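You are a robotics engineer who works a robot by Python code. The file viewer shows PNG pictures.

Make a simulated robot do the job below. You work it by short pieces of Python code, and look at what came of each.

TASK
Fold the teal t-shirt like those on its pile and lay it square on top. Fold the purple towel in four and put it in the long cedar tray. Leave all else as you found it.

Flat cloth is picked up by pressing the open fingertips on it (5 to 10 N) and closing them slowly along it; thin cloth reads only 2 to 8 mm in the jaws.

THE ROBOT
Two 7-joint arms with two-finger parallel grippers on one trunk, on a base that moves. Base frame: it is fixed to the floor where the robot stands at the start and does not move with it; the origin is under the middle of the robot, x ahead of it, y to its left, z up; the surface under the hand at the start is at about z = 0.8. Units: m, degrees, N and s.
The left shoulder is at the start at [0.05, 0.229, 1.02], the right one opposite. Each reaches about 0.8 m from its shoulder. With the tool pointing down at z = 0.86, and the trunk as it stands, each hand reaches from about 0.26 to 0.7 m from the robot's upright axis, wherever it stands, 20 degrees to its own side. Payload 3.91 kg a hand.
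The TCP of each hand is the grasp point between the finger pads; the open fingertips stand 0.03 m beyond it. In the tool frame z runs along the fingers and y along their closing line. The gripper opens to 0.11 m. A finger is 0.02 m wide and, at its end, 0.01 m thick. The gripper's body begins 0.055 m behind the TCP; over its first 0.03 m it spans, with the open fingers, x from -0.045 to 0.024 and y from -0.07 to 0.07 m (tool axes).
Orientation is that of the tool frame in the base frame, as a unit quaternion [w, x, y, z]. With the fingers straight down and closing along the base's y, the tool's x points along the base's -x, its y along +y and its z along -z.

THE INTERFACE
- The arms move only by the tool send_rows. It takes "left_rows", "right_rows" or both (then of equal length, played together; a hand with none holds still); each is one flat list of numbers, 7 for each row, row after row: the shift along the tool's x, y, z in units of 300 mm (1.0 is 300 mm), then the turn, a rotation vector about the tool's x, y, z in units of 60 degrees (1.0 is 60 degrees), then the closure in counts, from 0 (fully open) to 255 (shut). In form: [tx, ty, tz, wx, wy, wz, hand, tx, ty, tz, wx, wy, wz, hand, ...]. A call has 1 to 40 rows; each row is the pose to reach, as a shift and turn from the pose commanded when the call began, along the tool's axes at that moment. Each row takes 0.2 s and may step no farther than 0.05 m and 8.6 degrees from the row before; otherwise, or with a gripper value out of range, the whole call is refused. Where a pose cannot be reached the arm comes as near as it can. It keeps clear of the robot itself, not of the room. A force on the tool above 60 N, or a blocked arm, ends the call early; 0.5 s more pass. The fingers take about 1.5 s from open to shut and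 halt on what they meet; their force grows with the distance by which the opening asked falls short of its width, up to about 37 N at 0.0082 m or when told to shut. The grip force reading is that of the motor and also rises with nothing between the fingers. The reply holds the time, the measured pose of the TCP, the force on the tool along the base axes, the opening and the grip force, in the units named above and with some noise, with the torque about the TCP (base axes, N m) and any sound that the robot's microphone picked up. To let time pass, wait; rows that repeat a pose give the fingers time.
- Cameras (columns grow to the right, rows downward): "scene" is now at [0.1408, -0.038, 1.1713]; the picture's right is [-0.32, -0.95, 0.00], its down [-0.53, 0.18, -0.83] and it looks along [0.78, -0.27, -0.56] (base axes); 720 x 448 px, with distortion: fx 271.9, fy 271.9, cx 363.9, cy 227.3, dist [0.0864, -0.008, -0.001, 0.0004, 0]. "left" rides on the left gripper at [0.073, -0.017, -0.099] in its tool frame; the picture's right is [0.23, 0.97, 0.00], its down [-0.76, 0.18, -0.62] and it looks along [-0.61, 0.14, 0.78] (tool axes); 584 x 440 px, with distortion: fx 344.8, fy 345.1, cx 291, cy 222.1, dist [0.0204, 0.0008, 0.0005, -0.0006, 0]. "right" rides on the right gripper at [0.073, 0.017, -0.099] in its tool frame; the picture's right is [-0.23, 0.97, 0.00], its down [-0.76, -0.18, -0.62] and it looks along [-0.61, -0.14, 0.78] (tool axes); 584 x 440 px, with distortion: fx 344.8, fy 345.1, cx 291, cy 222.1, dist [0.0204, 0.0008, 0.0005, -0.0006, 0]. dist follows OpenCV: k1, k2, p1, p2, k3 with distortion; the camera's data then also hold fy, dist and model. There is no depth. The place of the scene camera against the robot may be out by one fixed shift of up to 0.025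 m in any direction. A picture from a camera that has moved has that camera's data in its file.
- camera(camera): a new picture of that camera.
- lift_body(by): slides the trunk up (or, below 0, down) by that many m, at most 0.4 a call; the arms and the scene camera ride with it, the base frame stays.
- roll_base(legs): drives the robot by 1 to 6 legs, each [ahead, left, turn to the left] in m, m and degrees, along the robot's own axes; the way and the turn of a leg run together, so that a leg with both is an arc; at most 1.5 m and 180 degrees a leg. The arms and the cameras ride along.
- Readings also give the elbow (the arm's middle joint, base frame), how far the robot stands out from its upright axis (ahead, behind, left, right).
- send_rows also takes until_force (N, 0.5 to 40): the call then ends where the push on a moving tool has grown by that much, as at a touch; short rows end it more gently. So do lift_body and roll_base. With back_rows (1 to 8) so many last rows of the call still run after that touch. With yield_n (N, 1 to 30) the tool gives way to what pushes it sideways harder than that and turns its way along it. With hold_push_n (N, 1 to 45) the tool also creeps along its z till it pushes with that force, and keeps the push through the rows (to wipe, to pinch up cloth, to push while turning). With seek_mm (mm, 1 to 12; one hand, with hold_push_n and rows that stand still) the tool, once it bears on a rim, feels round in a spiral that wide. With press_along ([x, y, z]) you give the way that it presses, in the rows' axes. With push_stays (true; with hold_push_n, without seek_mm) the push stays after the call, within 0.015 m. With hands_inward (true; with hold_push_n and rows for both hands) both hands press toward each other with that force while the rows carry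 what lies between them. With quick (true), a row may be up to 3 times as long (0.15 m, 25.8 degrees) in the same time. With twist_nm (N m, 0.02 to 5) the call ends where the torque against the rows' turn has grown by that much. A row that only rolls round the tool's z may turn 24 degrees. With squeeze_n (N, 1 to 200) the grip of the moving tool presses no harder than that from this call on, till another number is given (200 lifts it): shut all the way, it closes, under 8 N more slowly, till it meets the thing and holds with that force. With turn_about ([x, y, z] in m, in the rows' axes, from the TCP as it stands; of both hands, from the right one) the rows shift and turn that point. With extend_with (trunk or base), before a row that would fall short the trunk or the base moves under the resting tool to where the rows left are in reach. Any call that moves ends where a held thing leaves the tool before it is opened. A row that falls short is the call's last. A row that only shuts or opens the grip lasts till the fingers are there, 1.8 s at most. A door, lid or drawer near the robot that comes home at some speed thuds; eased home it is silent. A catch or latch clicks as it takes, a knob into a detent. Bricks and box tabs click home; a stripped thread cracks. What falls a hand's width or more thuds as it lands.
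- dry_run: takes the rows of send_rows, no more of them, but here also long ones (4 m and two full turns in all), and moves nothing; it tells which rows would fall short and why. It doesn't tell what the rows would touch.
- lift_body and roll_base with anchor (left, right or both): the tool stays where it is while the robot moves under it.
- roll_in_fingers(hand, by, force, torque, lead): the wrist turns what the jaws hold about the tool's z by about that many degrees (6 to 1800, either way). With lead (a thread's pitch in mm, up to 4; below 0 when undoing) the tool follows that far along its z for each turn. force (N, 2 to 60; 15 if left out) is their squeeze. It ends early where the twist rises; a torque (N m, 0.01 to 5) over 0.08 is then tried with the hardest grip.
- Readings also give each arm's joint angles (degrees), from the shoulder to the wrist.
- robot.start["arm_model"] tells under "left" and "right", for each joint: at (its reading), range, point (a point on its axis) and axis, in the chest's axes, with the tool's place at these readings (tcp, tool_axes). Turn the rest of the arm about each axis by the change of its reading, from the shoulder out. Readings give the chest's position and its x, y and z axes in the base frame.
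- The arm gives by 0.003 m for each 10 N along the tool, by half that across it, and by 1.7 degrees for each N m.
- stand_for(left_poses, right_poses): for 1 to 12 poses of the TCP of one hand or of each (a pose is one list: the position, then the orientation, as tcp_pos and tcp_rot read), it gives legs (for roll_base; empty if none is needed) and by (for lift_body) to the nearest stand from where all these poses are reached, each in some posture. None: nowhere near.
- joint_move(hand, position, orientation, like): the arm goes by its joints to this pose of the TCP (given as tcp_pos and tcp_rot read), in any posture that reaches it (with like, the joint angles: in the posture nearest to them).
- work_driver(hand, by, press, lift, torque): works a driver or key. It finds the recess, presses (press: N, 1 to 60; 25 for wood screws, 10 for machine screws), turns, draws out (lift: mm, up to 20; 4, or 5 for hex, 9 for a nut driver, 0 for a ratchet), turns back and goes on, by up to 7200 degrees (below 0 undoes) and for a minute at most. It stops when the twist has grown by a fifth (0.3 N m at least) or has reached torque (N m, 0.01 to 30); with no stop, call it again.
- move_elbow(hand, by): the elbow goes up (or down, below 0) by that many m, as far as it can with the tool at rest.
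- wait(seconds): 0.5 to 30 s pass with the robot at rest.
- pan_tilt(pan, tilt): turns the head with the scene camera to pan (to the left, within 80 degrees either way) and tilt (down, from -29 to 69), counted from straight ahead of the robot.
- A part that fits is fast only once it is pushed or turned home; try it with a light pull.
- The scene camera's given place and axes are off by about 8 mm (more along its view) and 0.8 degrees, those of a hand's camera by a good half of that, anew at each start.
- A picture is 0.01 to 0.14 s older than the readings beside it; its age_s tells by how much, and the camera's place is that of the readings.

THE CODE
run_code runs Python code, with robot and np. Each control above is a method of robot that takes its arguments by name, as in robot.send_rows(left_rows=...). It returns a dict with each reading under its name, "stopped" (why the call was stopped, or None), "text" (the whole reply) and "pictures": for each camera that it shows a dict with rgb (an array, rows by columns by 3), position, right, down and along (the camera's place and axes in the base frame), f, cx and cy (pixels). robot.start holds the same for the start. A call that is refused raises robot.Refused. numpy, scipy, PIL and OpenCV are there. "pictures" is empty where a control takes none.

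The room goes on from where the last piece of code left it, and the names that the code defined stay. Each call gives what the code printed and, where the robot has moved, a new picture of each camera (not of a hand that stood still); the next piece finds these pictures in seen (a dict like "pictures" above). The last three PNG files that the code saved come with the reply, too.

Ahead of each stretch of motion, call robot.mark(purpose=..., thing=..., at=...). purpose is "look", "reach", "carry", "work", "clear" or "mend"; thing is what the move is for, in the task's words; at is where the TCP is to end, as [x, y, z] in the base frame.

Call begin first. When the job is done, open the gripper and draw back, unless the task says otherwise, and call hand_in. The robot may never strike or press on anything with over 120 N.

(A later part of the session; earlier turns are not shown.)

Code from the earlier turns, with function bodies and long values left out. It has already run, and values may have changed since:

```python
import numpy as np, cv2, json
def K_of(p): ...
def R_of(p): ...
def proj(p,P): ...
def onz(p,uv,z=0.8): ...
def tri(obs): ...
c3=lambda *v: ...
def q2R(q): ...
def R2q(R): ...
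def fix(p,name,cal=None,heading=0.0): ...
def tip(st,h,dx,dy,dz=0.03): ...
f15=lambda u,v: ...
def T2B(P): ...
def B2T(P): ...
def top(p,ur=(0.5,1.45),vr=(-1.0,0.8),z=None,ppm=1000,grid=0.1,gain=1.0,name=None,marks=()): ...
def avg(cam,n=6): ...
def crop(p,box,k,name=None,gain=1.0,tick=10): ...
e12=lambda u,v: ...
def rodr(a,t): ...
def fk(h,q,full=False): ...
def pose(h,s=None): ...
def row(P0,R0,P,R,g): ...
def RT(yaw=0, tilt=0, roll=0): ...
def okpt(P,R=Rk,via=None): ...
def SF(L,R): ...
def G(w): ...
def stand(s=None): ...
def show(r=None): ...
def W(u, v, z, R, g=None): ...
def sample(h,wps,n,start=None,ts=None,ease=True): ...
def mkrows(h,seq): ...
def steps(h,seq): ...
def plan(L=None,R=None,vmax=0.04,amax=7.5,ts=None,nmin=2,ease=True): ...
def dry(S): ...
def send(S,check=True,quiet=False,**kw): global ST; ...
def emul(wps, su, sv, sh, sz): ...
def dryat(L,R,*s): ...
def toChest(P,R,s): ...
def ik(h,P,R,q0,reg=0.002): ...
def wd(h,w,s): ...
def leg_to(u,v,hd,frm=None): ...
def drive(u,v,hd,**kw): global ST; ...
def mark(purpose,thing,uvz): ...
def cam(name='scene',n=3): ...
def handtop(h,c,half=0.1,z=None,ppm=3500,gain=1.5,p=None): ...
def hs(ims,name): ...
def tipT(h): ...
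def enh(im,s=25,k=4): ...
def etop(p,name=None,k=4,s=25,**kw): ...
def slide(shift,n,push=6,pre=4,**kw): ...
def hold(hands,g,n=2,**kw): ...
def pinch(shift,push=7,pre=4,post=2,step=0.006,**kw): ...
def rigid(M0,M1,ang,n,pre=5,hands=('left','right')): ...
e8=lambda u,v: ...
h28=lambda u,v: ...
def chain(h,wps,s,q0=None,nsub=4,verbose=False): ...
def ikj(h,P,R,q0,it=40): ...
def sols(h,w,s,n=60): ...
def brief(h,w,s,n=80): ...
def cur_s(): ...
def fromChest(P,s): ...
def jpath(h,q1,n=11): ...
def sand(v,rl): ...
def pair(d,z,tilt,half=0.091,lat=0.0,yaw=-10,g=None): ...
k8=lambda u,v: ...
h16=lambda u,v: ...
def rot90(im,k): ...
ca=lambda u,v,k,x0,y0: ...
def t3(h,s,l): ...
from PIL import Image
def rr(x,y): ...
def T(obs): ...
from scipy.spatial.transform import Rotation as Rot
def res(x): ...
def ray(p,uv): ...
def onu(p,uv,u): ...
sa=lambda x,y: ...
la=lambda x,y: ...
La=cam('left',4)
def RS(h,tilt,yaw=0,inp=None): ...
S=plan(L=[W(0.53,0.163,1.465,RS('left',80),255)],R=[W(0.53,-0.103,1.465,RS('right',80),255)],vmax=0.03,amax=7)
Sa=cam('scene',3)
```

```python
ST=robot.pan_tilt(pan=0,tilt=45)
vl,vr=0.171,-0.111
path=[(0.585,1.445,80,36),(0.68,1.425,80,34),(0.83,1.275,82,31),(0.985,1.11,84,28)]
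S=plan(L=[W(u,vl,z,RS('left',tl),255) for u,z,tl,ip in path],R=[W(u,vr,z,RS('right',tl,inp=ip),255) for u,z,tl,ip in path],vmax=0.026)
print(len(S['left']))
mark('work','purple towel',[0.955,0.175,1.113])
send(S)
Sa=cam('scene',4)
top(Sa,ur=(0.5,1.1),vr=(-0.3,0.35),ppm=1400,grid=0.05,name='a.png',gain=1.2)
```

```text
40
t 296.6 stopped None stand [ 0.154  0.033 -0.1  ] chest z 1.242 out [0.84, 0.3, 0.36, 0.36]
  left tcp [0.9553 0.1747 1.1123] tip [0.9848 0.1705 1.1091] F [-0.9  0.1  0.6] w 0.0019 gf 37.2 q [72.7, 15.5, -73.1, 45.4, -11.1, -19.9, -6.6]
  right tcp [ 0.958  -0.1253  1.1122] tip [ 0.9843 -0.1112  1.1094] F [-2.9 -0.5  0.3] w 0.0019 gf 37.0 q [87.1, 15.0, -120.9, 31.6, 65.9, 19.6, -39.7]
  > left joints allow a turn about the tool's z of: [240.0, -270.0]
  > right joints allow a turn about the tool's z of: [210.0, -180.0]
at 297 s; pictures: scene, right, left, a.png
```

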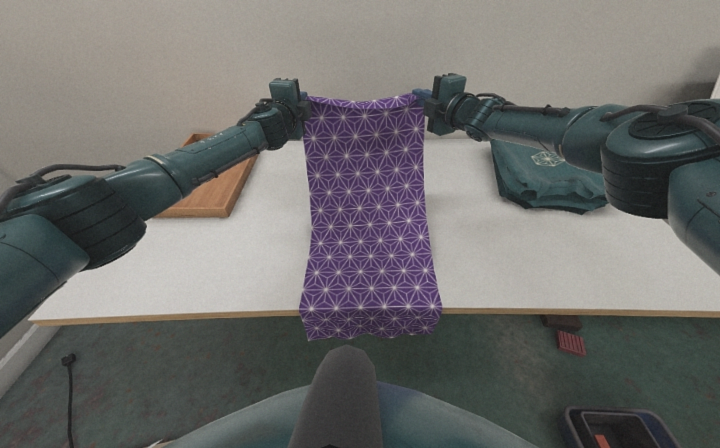

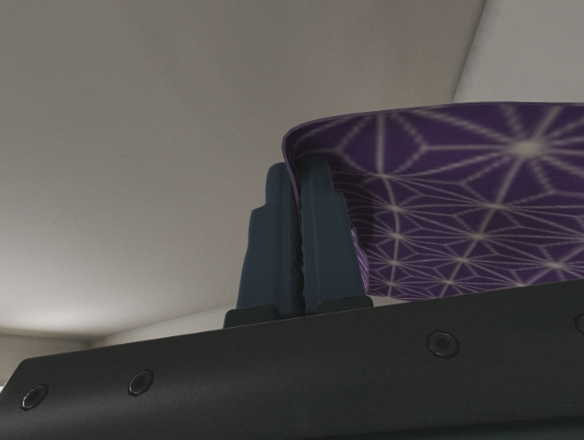

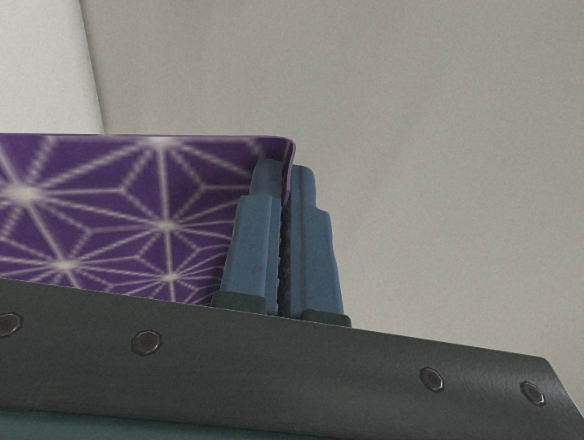

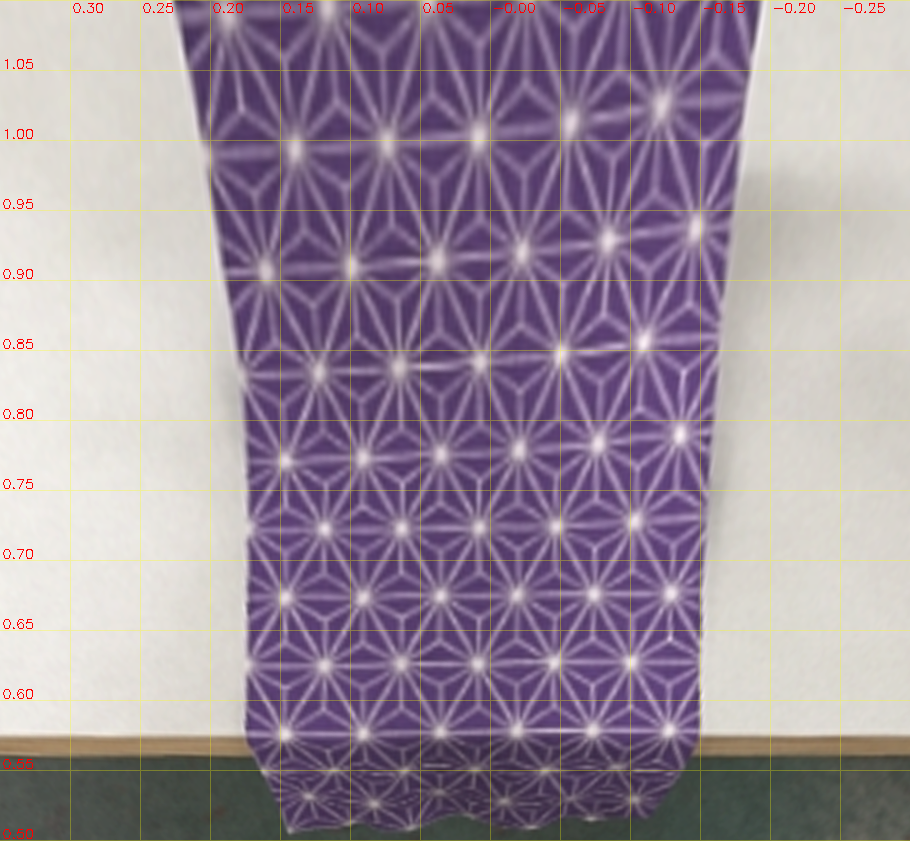

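```python
S=plan(L=[W(0.995,vl+0.002,1.275,RS('left',88),255)],R=[W(0.995,vr-0.002,1.275,RS('right',88,inp=26),255)],vmax=0.025)
mark('work','purple towel',[0.965,0.177,1.276])
send(S)
Sa=cam('scene',4)
top(Sa,ur=(0.5,1.1),vr=(-0.3,0.35),ppm=1400,grid=0.05,name='a.png',gain=1.2)
```

```text
t 300.4 stopped None stand [ 0.154  0.033 -0.1  ] chest z 1.2421 out [0.84, 0.3, 0.36, 0.36]
  left tcp [0.9649 0.1757 1.2764] tip [0.9946 0.1715 1.2754] F [-0.8  0.1  0.6] w 0.0019 gf 38.0 q [91.5, 16.6, -83.5, 45.7, 16.2, -22.3, -20.7]
  right tcp [ 0.9682 -0.1259  1.2754] tip [ 0.9951 -0.1127  1.2745] F [-3.1 -0.6  0.2] w 0.0019 gf 36.7 q [103.8, 14.6, -127.4, 34.0, 53.9, 14.0, -18.3]
  > left joints allow a turn about the tool's z of: [220.0, -310.0]
  > right joints allow a turn about the tool's z of: [200.0, -220.0]
at 301 s; pictures: scene, right, left, a.png
```

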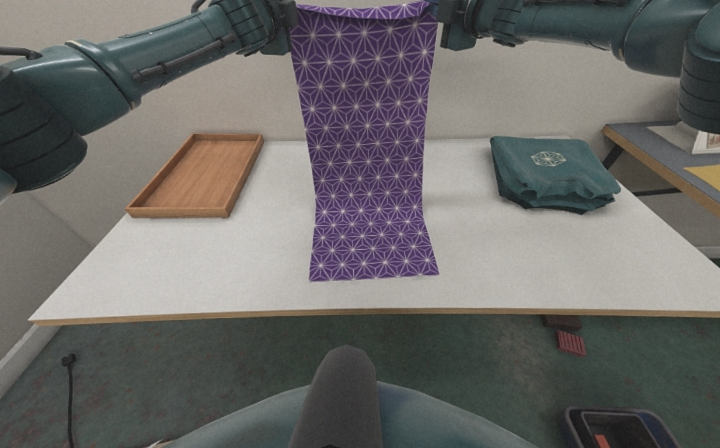

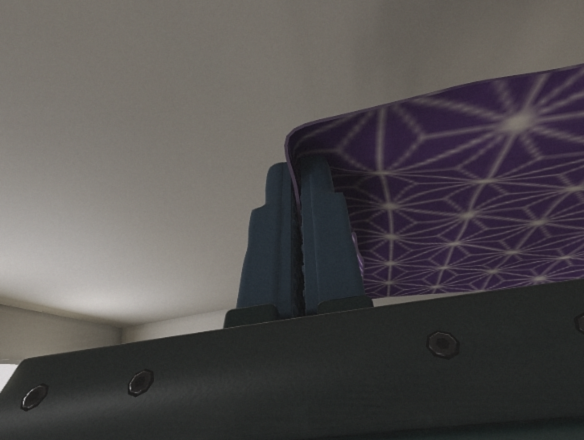

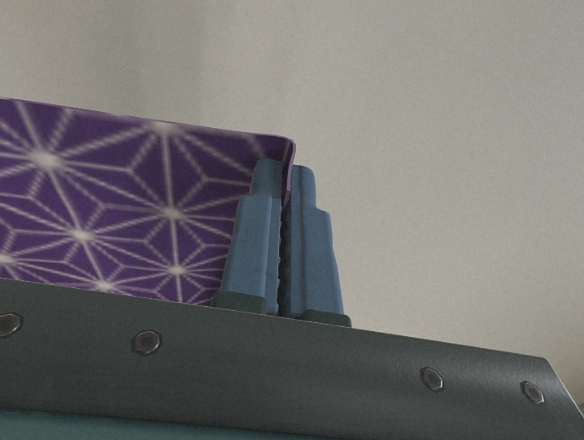

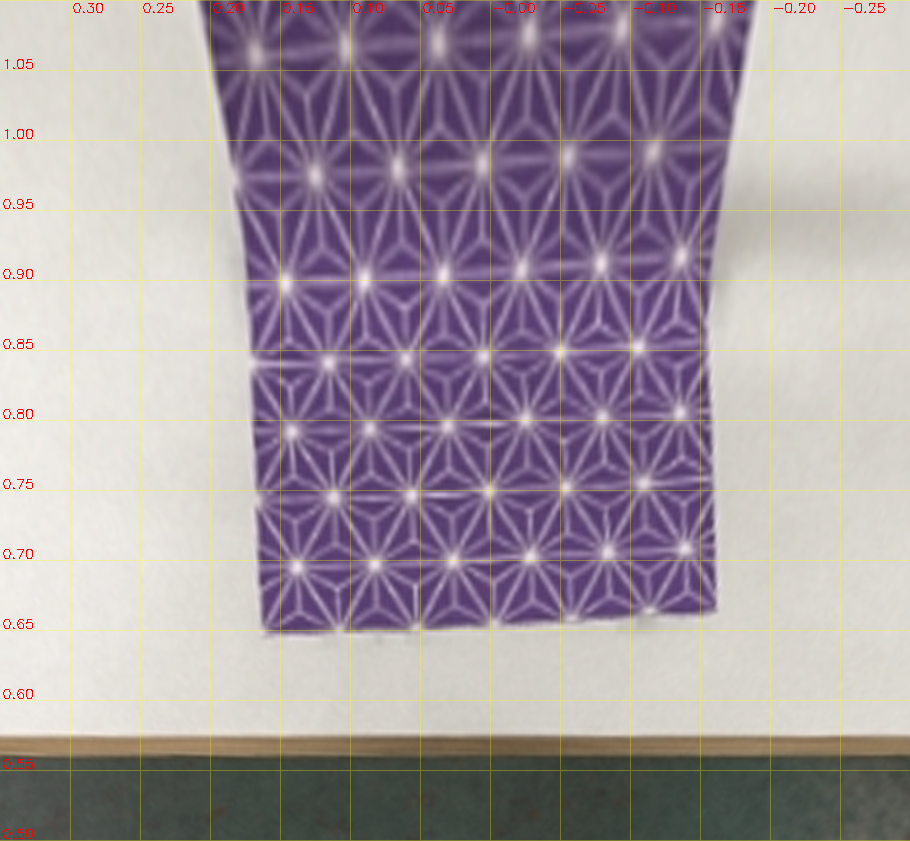

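```python
def pair(uc,z,tl,ip,half=0.143,g=255,vc=None,du=0.0055):
    if vc is None: vc=0.003+(uc-0.684)*0.06
    return W(uc-du,vc+half,z,RS('left',tl),g), W(uc+du,vc-half,z,RS('right',tl,inp=ip),g)
path=[(0.998,1.12,84,26),(0.975,1.075,80,27),(0.90,1.005,70,28),(0.80,0.92,55,30),(0.725,0.862,44,30)]
ws=[pair(*p_) for p_ in path]
S=plan(L=[w[0] for w in ws],R=[w[1] for w in ws],vmax=0.026)
print(len(S['left']))
mark('work','purple towel',[0.70,0.15,0.883])
send(S)
Sa=cam('scene',4)
top(Sa,ur=(0.55,1.1),vr=(-0.3,0.3),ppm=1500,grid=0.05,name='a.png',gain=1.2)
```

```text
33
t 308.9 stopped None stand [ 0.154  0.033 -0.1  ] chest z 1.2409 out [0.59, 0.3, 0.46, 0.51]
  left tcp [0.6984 0.1529 0.8832] tip [0.7189 0.1486 0.8618] F [-0.2 -0.2  0.5] w 0.0019 gf 37.1 q [57.1, 36.9, -88.0, 97.0, 18.2, -53.4, -10.6]
  right tcp [ 0.7129 -0.1523  0.8811] tip [ 0.731  -0.1374  0.8624] F [-1.4 -0.6  0.1] w 0.0019 gf 36.2 q [61.0, 49.4, -93.7, 88.6, 53.6, -13.6, -43.5]
  > left joints allow a turn about the tool's z of: [210.0, -220.0]
  > right joints allow a turn about the tool's z of: [290.0, -270.0]
at 309 s; pictures: scene, right, left, a.png
```

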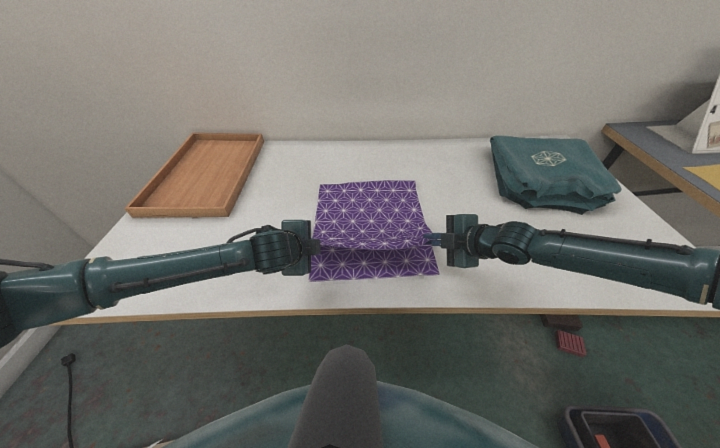

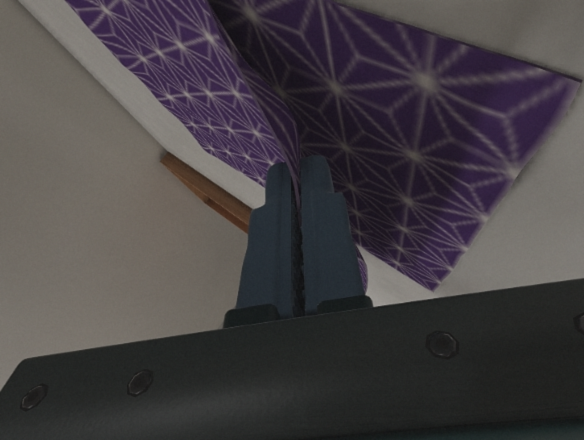

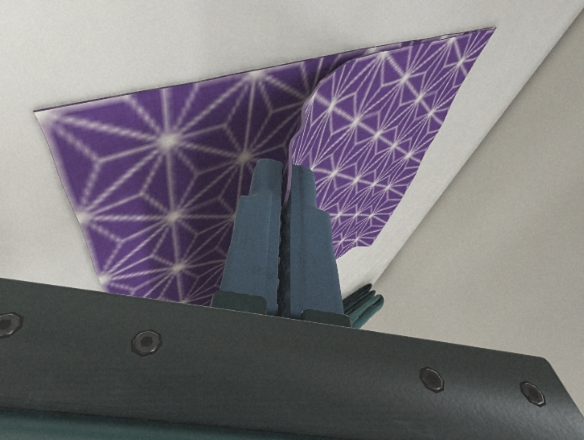

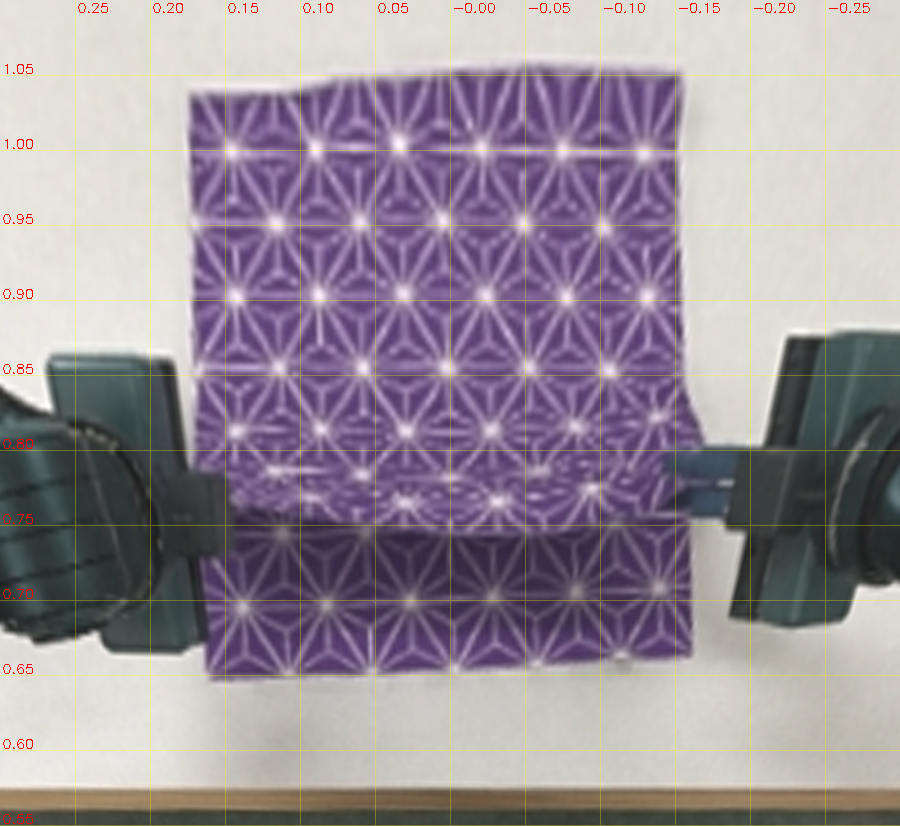

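```python
La=cam('left',2); Ra=cam('right',2)
for nm,p_,uv in (('L near-left',La,(34,111)),('L near-right',La,(495,28)),('R near-right',Ra,(581,82)),('R near-left',Ra,(434,290))):
    print(nm,np.round(B2T(np.array(onz(p_,uv,0.803)).ravel()),3))
print(T([(La,(34,111)),(Ra,(434,290))]),T([(La,(495,28)),(Ra,(581,82))]))
```

```text
L near-left [0.651 0.161 0.803]
L near-right [1.05  0.17  0.803]
R near-right [ 0.666 -0.166  0.803]
R near-left [0.651 0.156 0.803]
(array([0.651, 0.16 , 0.802]), [0.0003, 0.0003]) (array([0.711, 0.096, 0.776]), [0.1768, 0.1768])
at 309 s; pictures: none, as the robot has not moved
```

```python
mark('work','purple towel',[0.663,0.149,0.842])
S=plan(L=[W(0.700,0.146,0.838,RS('left',43),255),W(0.682,0.145,0.819,RS('left',42),255)],R=[W(0.711,-0.141,0.838,RS('right',43,inp=30),255),W(0.693,-0.143,0.819,RS('right',42,inp=30),255)],vmax=0.014)
send(S)
Sa=cam('scene',3)
top(Sa,ur=(0.55,1.1),vr=(-0.3,0.3),ppm=1500,grid=0.05,name='a.png',gain=1.2)
```

```text
t 310.9 stopped None stand [ 0.154  0.033 -0.1  ] chest z 1.2409 out [0.55, 0.3, 0.46, 0.52]
  left tcp [0.6617 0.1484 0.8415] tip [0.6815 0.1442 0.8194] F [-0.1 -0.1  0.6] w 0.0019 gf 37.0 q [51.3, 36.7, -89.1, 98.1, 12.2, -54.0, -6.8]
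  right tcp [ 0.6757 -0.1581  0.8383] tip [ 0.6931 -0.1432  0.819 ] F [-1.3 -0.4  0.1] w 0.0019 gf 36.9 q [51.7, 50.8, -89.3, 89.8, 46.1, -12.6, -40.6]
  > left joints allow a turn about the tool's z of: [220.0, -220.0]
  > right joints allow a turn about the tool's z of: [290.0, -270.0]
at 311 s; pictures: scene, right, left, a.png
```

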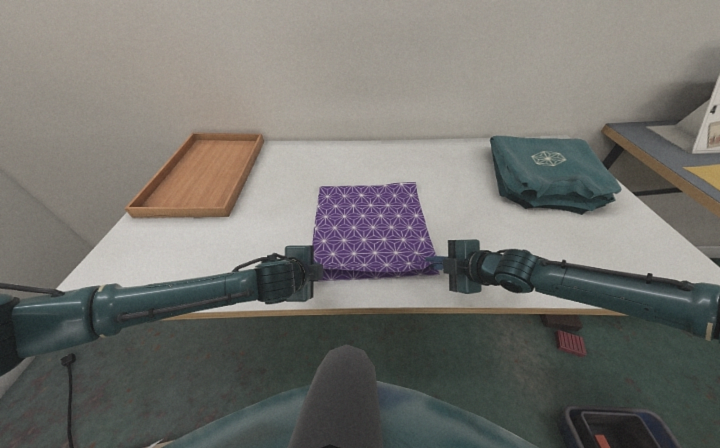

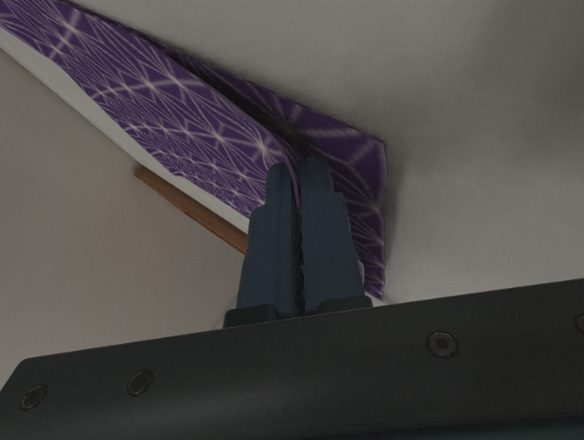

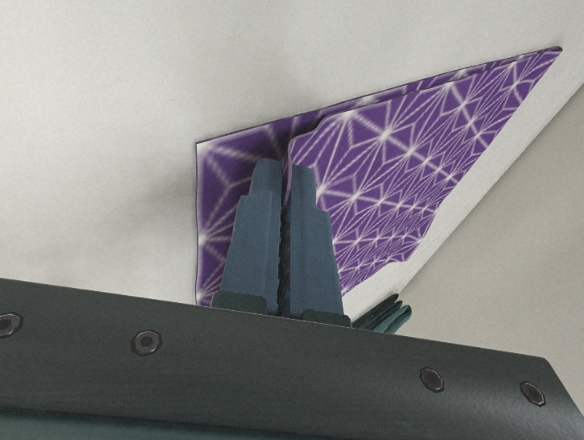

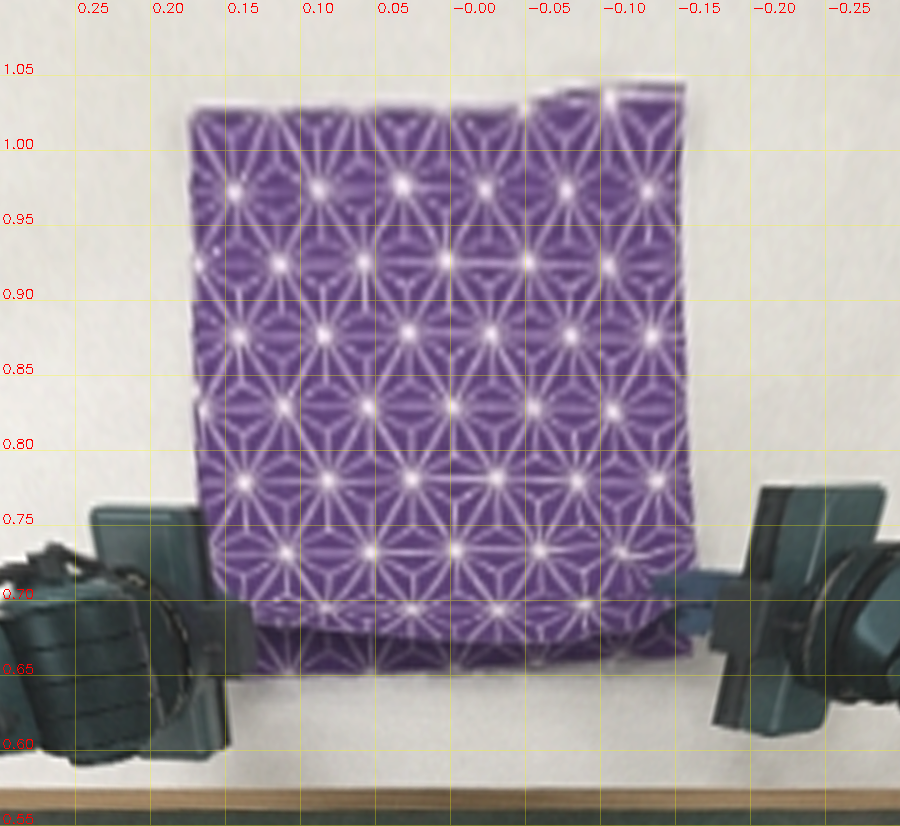

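```python
show()
g_=G(0.02)
S=plan(L=[W(0.655,0.150,0.830,RS('left',42),g_),W(0.635,0.155,0.86,RS('left',38),G(0.03)),W(0.62,0.17,0.93,RS('left',25),G(0.04))],
       R=[W(0.668,-0.158,0.830,RS('right',42,inp=30),g_),W(0.650,-0.172,0.86,RS('right',38,inp=26),G(0.03)),W(0.66,-0.19,0.93,RS('right',28,inp=15),G(0.04))],vmax=0.025)
pl=pose('left'); pr=pose('right')
S['left']=[(pl[0],pl[1],g_)]+list(S['left']); S['right']=[(pr[0],pr[1],g_)]+list(S['right'])
mark('clear','purple towel',[0.607,0.173,0.957])
send(S)
Sa=cam('scene',4)
top(Sa,ur=(0.55,1.1),vr=(-0.3,0.3),ppm=1500,grid=0.05,name='a.png',gain=1.2,z=0.805)
```

```text
t 310.9 stopped None stand [ 0.154  0.033 -0.1  ] chest z 1.2409 out [0.55, 0.3, 0.46, 0.52]
  left tcp [0.6617 0.1484 0.8415] tip [0.6815 0.1442 0.8194] F [-0.1 -0.1  0.6] w 0.0019 gf 37.0 q [51.3, 36.7, -89.1, 98.1, 12.2, -54.0, -6.8]
  right tcp [ 0.6757 -0.1581  0.8383] tip [ 0.6931 -0.1432  0.819 ] F [-1.3 -0.4  0.1] w 0.0019 gf 36.9 q [51.7, 50.8, -89.3, 89.8, 46.1, -12.6, -40.6]
  > left joints allow a turn about the tool's z of: [220.0, -220.0]
  > right joints allow a turn about the tool's z of: [290.0, -270.0]
t 314.5 stopped None stand [ 0.154  0.033 -0.1  ] chest z 1.2419 out [0.54, 0.3, 0.51, 0.55]
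  left tcp [0.6071 0.1741 0.9568] tip [0.6198 0.17   0.9299] F [ 0.1 -0.2  0.2] w 0.0393 gf 0.0 q [64.8, 47.6, -83.4, 118.1, 47.8, -71.4, -17.8]
  right tcp [ 0.6466 -0.1973  0.9559] tip [ 0.6601 -0.1895  0.9303] F [-0.9 -0.5  0.2] w 0.041 gf 0.1 q [65.7, 61.2, -83.7, 110.5, 60.4, -51.0, -38.0]
  > left joints allow a turn about the tool's z of: [190.0, -250.0]
  > right joints allow a turn about the tool's z of: [220.0, -140.0]
at 314 s; pictures: scene, right, left, a.png
```

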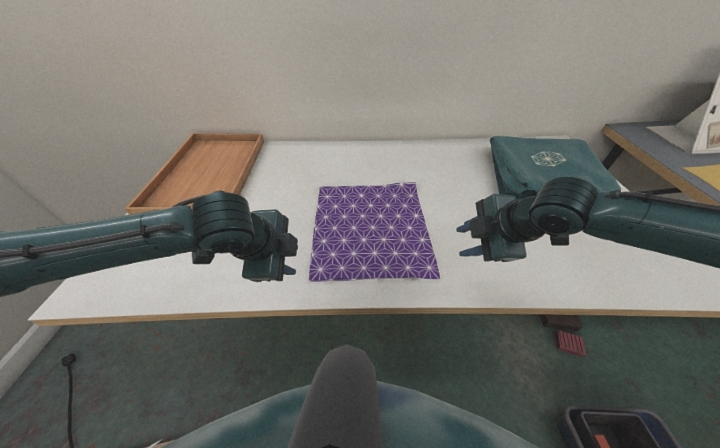

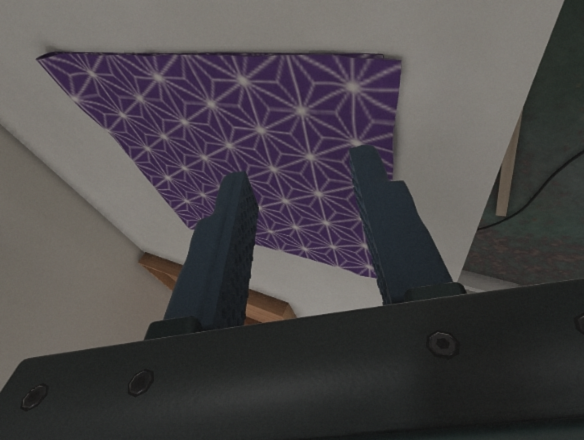

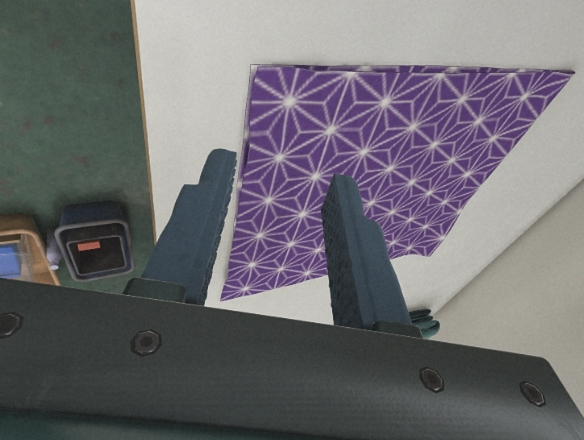

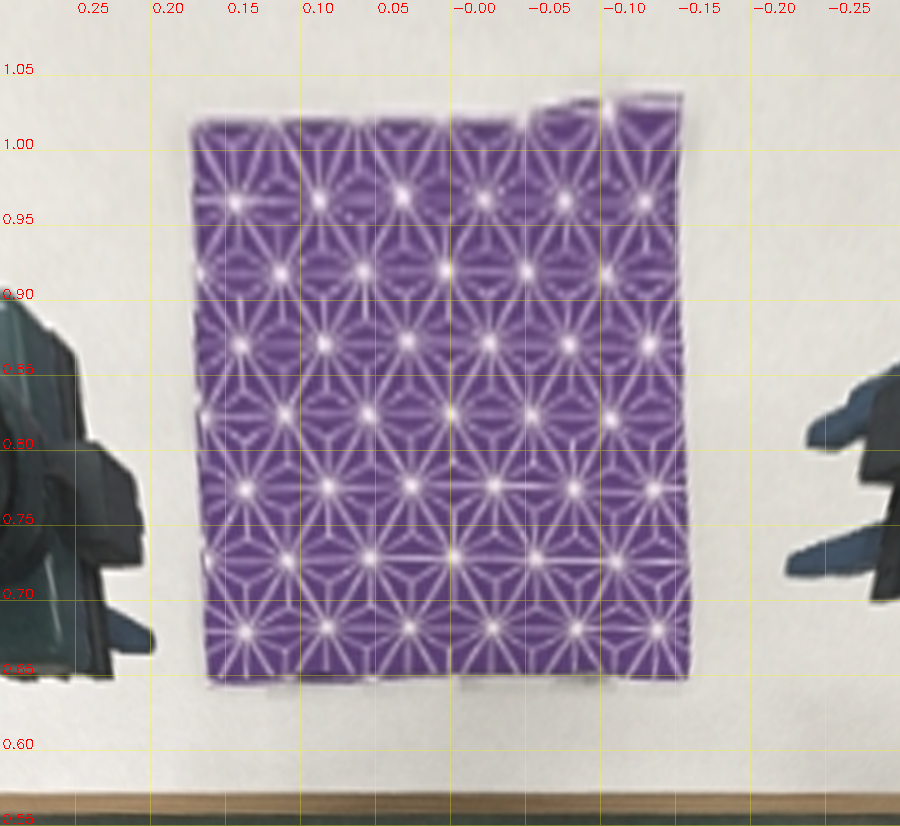

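```python
La=cam('left',3)
for nm,uv in (('bottom near-left',(250,65)),('top near-left',(256,70)),('far-left',(574,72)),('edge mid top',(430,72)),('edge mid bottom',(430,67))):
    print(nm,np.round(B2T(np.array(onz(La,uv,0.804)).ravel()),3))
crop(La,(230,40,584,130),4,'a.png',gain=1.3)
def fw(F,phi,d,h,g=255,sep=0.303,tl=(0,22),side=0):
    e=np.array([np.cos(np.radians(phi)),np.sin(np.radians(phi))]); n=np.array([-e[1],e[0]])
    Pn=np.array(F)+0.035*e+d*n; Pf=Pn+sep*e
    Rx=Rot.from_rotvec(np.radians(side)*T2B(np.r_[e,0])).as_matrix()
    return W(*Pn,0.8+h,Rx@RT(phi,tl[0],0),g), W(*Pf,0.8+h,Rx@RT(phi,tl[1],0),g)
for s in ((0.33,-0.08,30,1.14),(0.33,-0.06,28,1.14),(0.34,-0.08,25,1.12)):
    print(s)
    seq=[fw((0.647,0.157),2,-0.033,0.06),fw((0.647,0.157),2,-0.033,0.004),fw((0.69,0.21),-30,0.03,0.30),fw((0.69,0.21),-30,-0.17,0.115),fw((0.69,0.21),-30,-0.053,0.008)]
    print([ (wd('left',a,s),wd('right',b,s)) for a,b in seq])
    print(dryat([a for a,b in seq],[b for a,b in seq],*s))
```

```text
bottom near-left [0.649 0.161 0.804]
top near-left [0.654 0.158 0.804]
far-left [1.032 0.169 0.804]
edge mid top [0.817 0.162 0.804]
edge mid bottom [0.814 0.167 0.804]
(0.33, -0.08, 30, 1.14)
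[(0.429, 0.573), (0.44, 0.583), (0.515, 0.592), (0.389, 0.388), (0.449, 0.508)]
every row is in reach
(0.33, -0.06, 28, 1.14)
[(0.423, 0.567), (0.434, 0.578), (0.505, 0.587), (0.388, 0.387), (0.442, 0.505)]
every row is in reach
(0.34, -0.08, 25, 1.12)
[(0.397, 0.583), (0.407, 0.591), (0.494, 0.61), (0.362, 0.399), (0.416, 0.515)]
every row is in reach
at 314 s; pictures: scene, a.png
```

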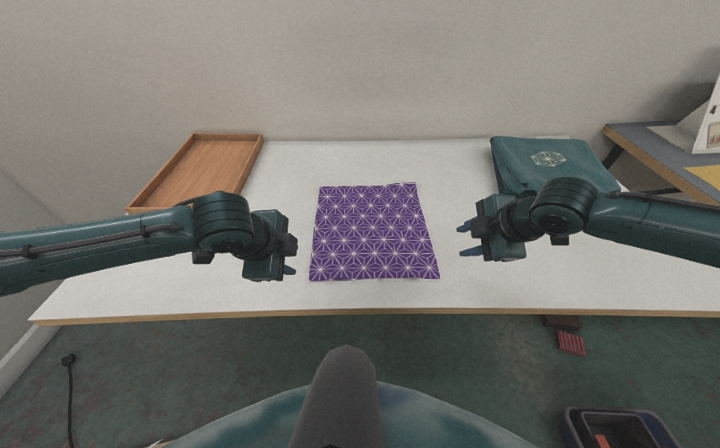

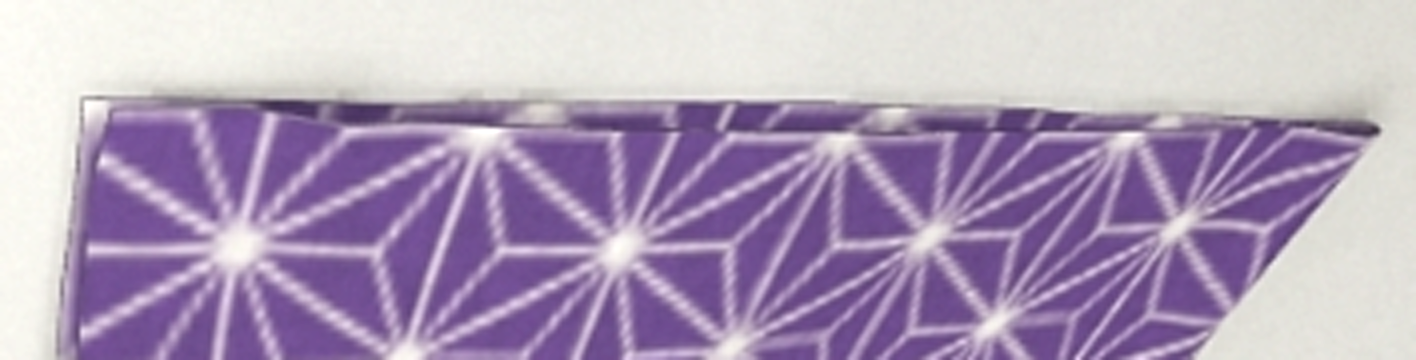

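```python
def rel_now(w,s1):
    s0=cur_s(); P_,R_,g_=w
    p1=B2T(P_)-np.array([s1[0],s1[1],s1[3]]); Rz=Rot.from_euler('z',s0[2]-s1[2],degrees=True).as_matrix()
    return (T2B(Rz@p1+np.array([s0[0],s0[1],s0[3]])), Rz@R_, g_)
s1=(0.33,-0.07,29,1.14)
a,b=fw((0.649,0.157),1.8,-0.033,0.075,g=G(0.04),sep=0.30)
print(np.round(B2T(a[0]),3),np.round(B2T(b[0]),3), type(a), len(a))
a0,b0=rel_now(a,s1),rel_now(b,s1)
print(np.round(B2T(a0[0]),3),np.round(B2T(b0[0]),3))
S=plan(L=[a0],R=[b0],vmax=0.035)
print(len(S['left']),dry(S))
```

```text
[0.685 0.125 0.905] [0.974 0.134 0.903] <class 'tuple'> 3
[0.559 0.031 1.007] [ 0.815 -0.102  1.005]
26 every row is in reach
at 314 s; pictures: scene
```

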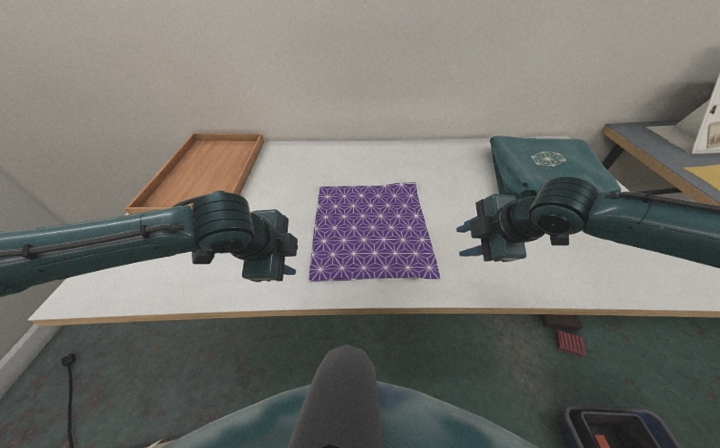

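```python
mark('reach','purple towel',[0.685,0.125,0.905])
send(S,quiet=True)
ST=robot.lift_body(by=1.14-cur_s()[3])
drive(0.33,-0.07,29)
Sa=cam('scene',3); La=cam('left',3); Ra=cam('right',3)
top(La,ur=(0.6,0.8),vr=(0.03,0.23),ppm=3500,grid=0.02,name='a.png',gain=1.3,z=0.804)
top(Ra,ur=(0.9,1.1),vr=(0.03,0.23),ppm=3500,grid=0.02,name='b.png',gain=1.8,z=0.806)
```

```text
t 323.9 stopped None stand [ 0.327 -0.072 29.2  ] chest z 1.1399 out [0.69, 0.3, 0.34, 0.34]
  left tcp [0.6819 0.1249 0.9052] tip [0.6819 0.125  0.8752] F [ 0.2 -0.   0.3] w 0.0393 gf 0.0 q [71.5, 14.8, -77.3, 99.4, 73.4, -100.4, 53.5]
  right tcp [0.9707 0.1327 0.9022] tip [0.9821 0.1329 0.8745] F [-0.6 -0.2  0.5] w 0.041 gf 0.1 q [73.8, 10.4, -67.4, 51.8, 45.2, -85.3, 64.5]
at 324 s; pictures: scene, right, left, a.png, b.png
```

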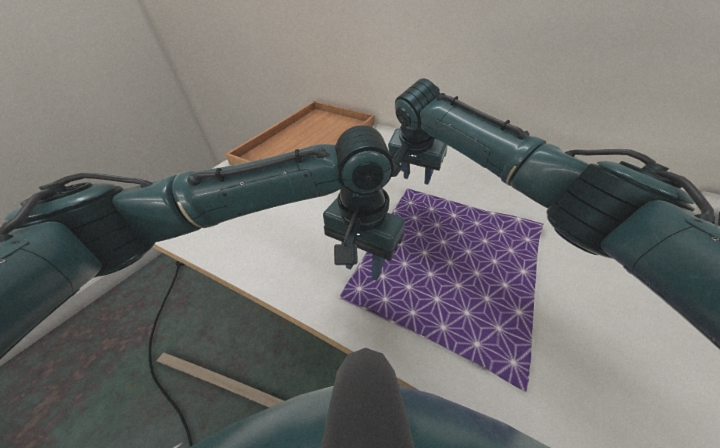

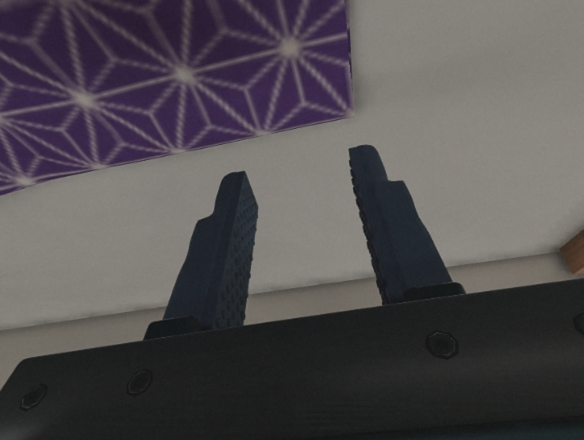

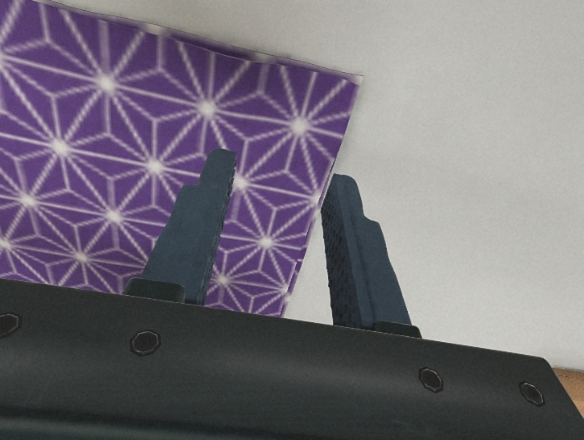

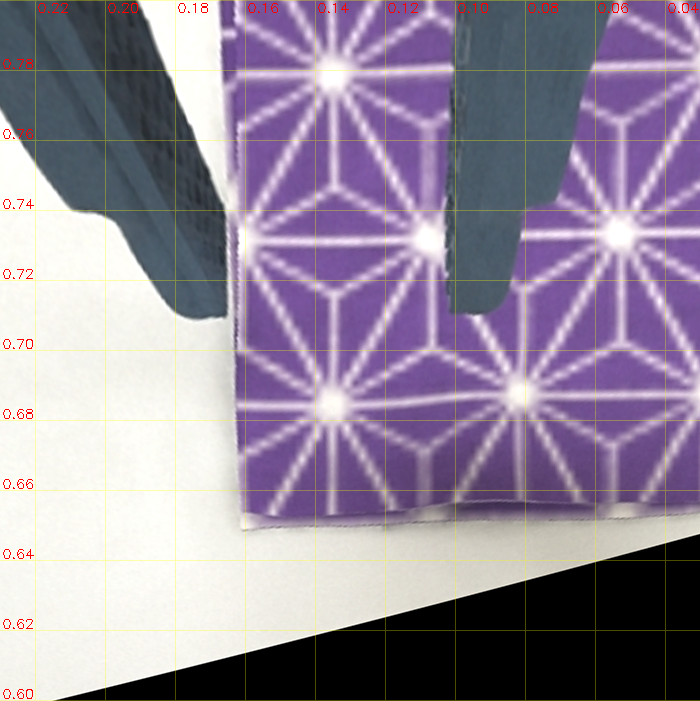

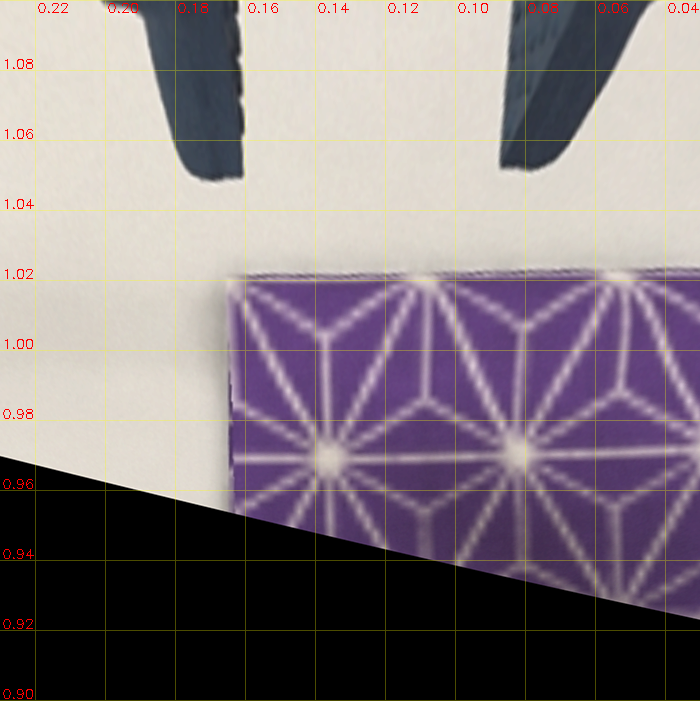

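```python
import dis
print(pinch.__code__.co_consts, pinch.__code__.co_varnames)
print(' '.join(f"{i.opname.split('_')[0]}:{i.argrepr}" for i in dis.get_instructions(pinch) if i.opname not in('RESUME','CACHE','PUSH_NULL'))[:2500])
S=plan(L=[W(0.683,0.127,0.809,RT(1,0,0),G(0.042))],R=[W(0.991,0.130,0.812,RT(1,20,0),G(0.042))],vmax=0.025)
mark('reach','purple towel',[0.683,0.127,0.839])
send(S)
```

```text
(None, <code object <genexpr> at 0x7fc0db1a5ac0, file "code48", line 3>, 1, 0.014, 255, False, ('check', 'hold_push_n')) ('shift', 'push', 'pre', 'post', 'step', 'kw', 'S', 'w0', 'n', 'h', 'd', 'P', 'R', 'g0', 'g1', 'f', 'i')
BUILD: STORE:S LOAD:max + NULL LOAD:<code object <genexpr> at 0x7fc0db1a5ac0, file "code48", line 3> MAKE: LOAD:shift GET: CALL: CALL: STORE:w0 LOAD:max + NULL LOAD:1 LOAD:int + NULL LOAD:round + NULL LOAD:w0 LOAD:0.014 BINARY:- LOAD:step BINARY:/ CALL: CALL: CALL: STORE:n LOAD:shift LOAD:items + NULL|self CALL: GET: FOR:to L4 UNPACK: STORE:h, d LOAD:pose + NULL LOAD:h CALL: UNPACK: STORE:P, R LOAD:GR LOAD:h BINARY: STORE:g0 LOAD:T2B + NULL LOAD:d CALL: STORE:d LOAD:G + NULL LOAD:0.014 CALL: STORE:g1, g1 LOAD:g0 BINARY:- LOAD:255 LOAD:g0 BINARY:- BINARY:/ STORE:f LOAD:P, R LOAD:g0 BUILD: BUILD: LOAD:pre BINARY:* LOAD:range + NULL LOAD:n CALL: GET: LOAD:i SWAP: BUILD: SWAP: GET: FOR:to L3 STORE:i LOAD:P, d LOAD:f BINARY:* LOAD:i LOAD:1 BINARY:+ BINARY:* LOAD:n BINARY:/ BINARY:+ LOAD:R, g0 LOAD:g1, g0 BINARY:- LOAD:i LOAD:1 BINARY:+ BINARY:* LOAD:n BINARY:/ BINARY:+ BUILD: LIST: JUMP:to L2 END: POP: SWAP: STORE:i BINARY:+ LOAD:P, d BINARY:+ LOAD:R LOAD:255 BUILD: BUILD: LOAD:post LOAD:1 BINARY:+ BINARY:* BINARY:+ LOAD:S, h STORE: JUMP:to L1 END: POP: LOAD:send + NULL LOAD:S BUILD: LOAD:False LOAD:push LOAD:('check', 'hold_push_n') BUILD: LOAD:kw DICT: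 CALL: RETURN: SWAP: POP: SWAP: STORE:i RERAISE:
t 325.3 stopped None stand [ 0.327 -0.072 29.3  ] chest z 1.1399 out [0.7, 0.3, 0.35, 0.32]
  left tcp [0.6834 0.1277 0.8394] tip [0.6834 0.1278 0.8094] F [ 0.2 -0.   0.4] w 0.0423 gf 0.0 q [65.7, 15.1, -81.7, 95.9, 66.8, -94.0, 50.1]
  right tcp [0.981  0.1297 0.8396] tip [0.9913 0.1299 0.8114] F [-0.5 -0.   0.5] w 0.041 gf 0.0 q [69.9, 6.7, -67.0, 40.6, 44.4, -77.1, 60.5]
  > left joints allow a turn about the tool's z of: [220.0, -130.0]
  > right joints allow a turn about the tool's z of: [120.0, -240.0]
at 325 s; pictures: scene, right, left
```

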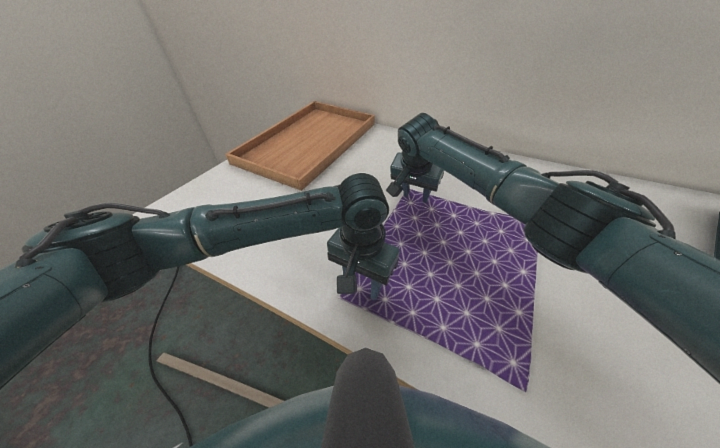

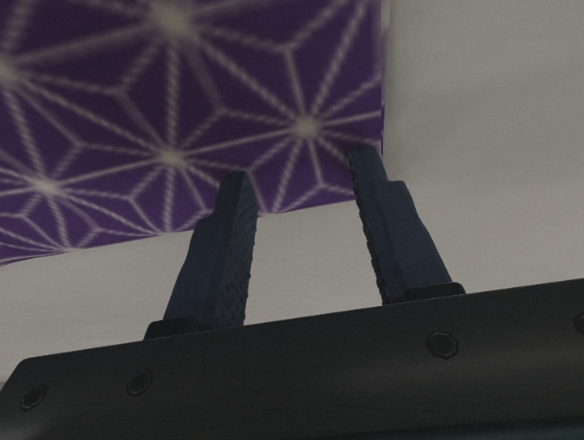

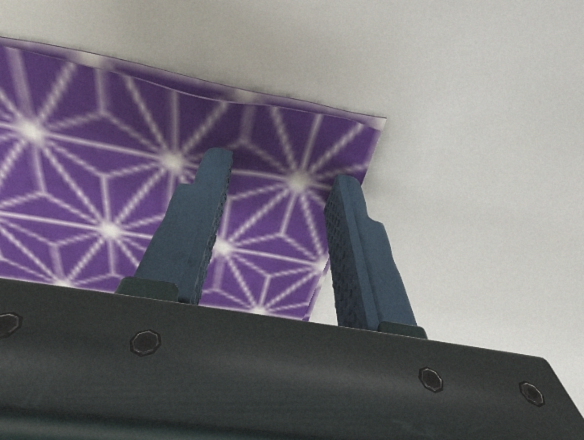

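```python
mark('work','purple towel',[0.683,0.112,0.833])
pinch({'left':np.array([0,-0.015,0]),'right':np.array([0,-0.015,0])},push=7)
La=cam('left',2); Ra=cam('right',2)
crop(La,(150,40,450,280),3,'a.png',gain=1.4); crop(Ra,(150,40,450,280),3,'b.png',gain=2.2)
```

```text
t 327.8 stopped None stand [ 0.327 -0.072 29.3  ] chest z 1.1398 out [0.69, 0.3, 0.33, 0.33]
  left tcp [0.6835 0.1127 0.8342] tip [0.6836 0.1128 0.8042] F [1.  2.5 8.8] w 0.0024 gf 37.3 q [64.9, 13.0, -82.2, 95.1, 65.7, -93.8, 51.8]
  right tcp [0.9837 0.1165 0.835 ] tip [0.994  0.1169 0.8068] F [-1.6  1.1  6.3] w 0.0027 gf 37.0 q [68.6, 9.3, -66.4, 43.6, 44.1, -77.1, 60.7]
  > left joints allow a turn about the tool's z of: [230.0, -140.0]
  > right joints allow a turn about the tool's z of: [120.0, -240.0]
at 328 s; pictures: scene, right, left, a.png, b.png
```

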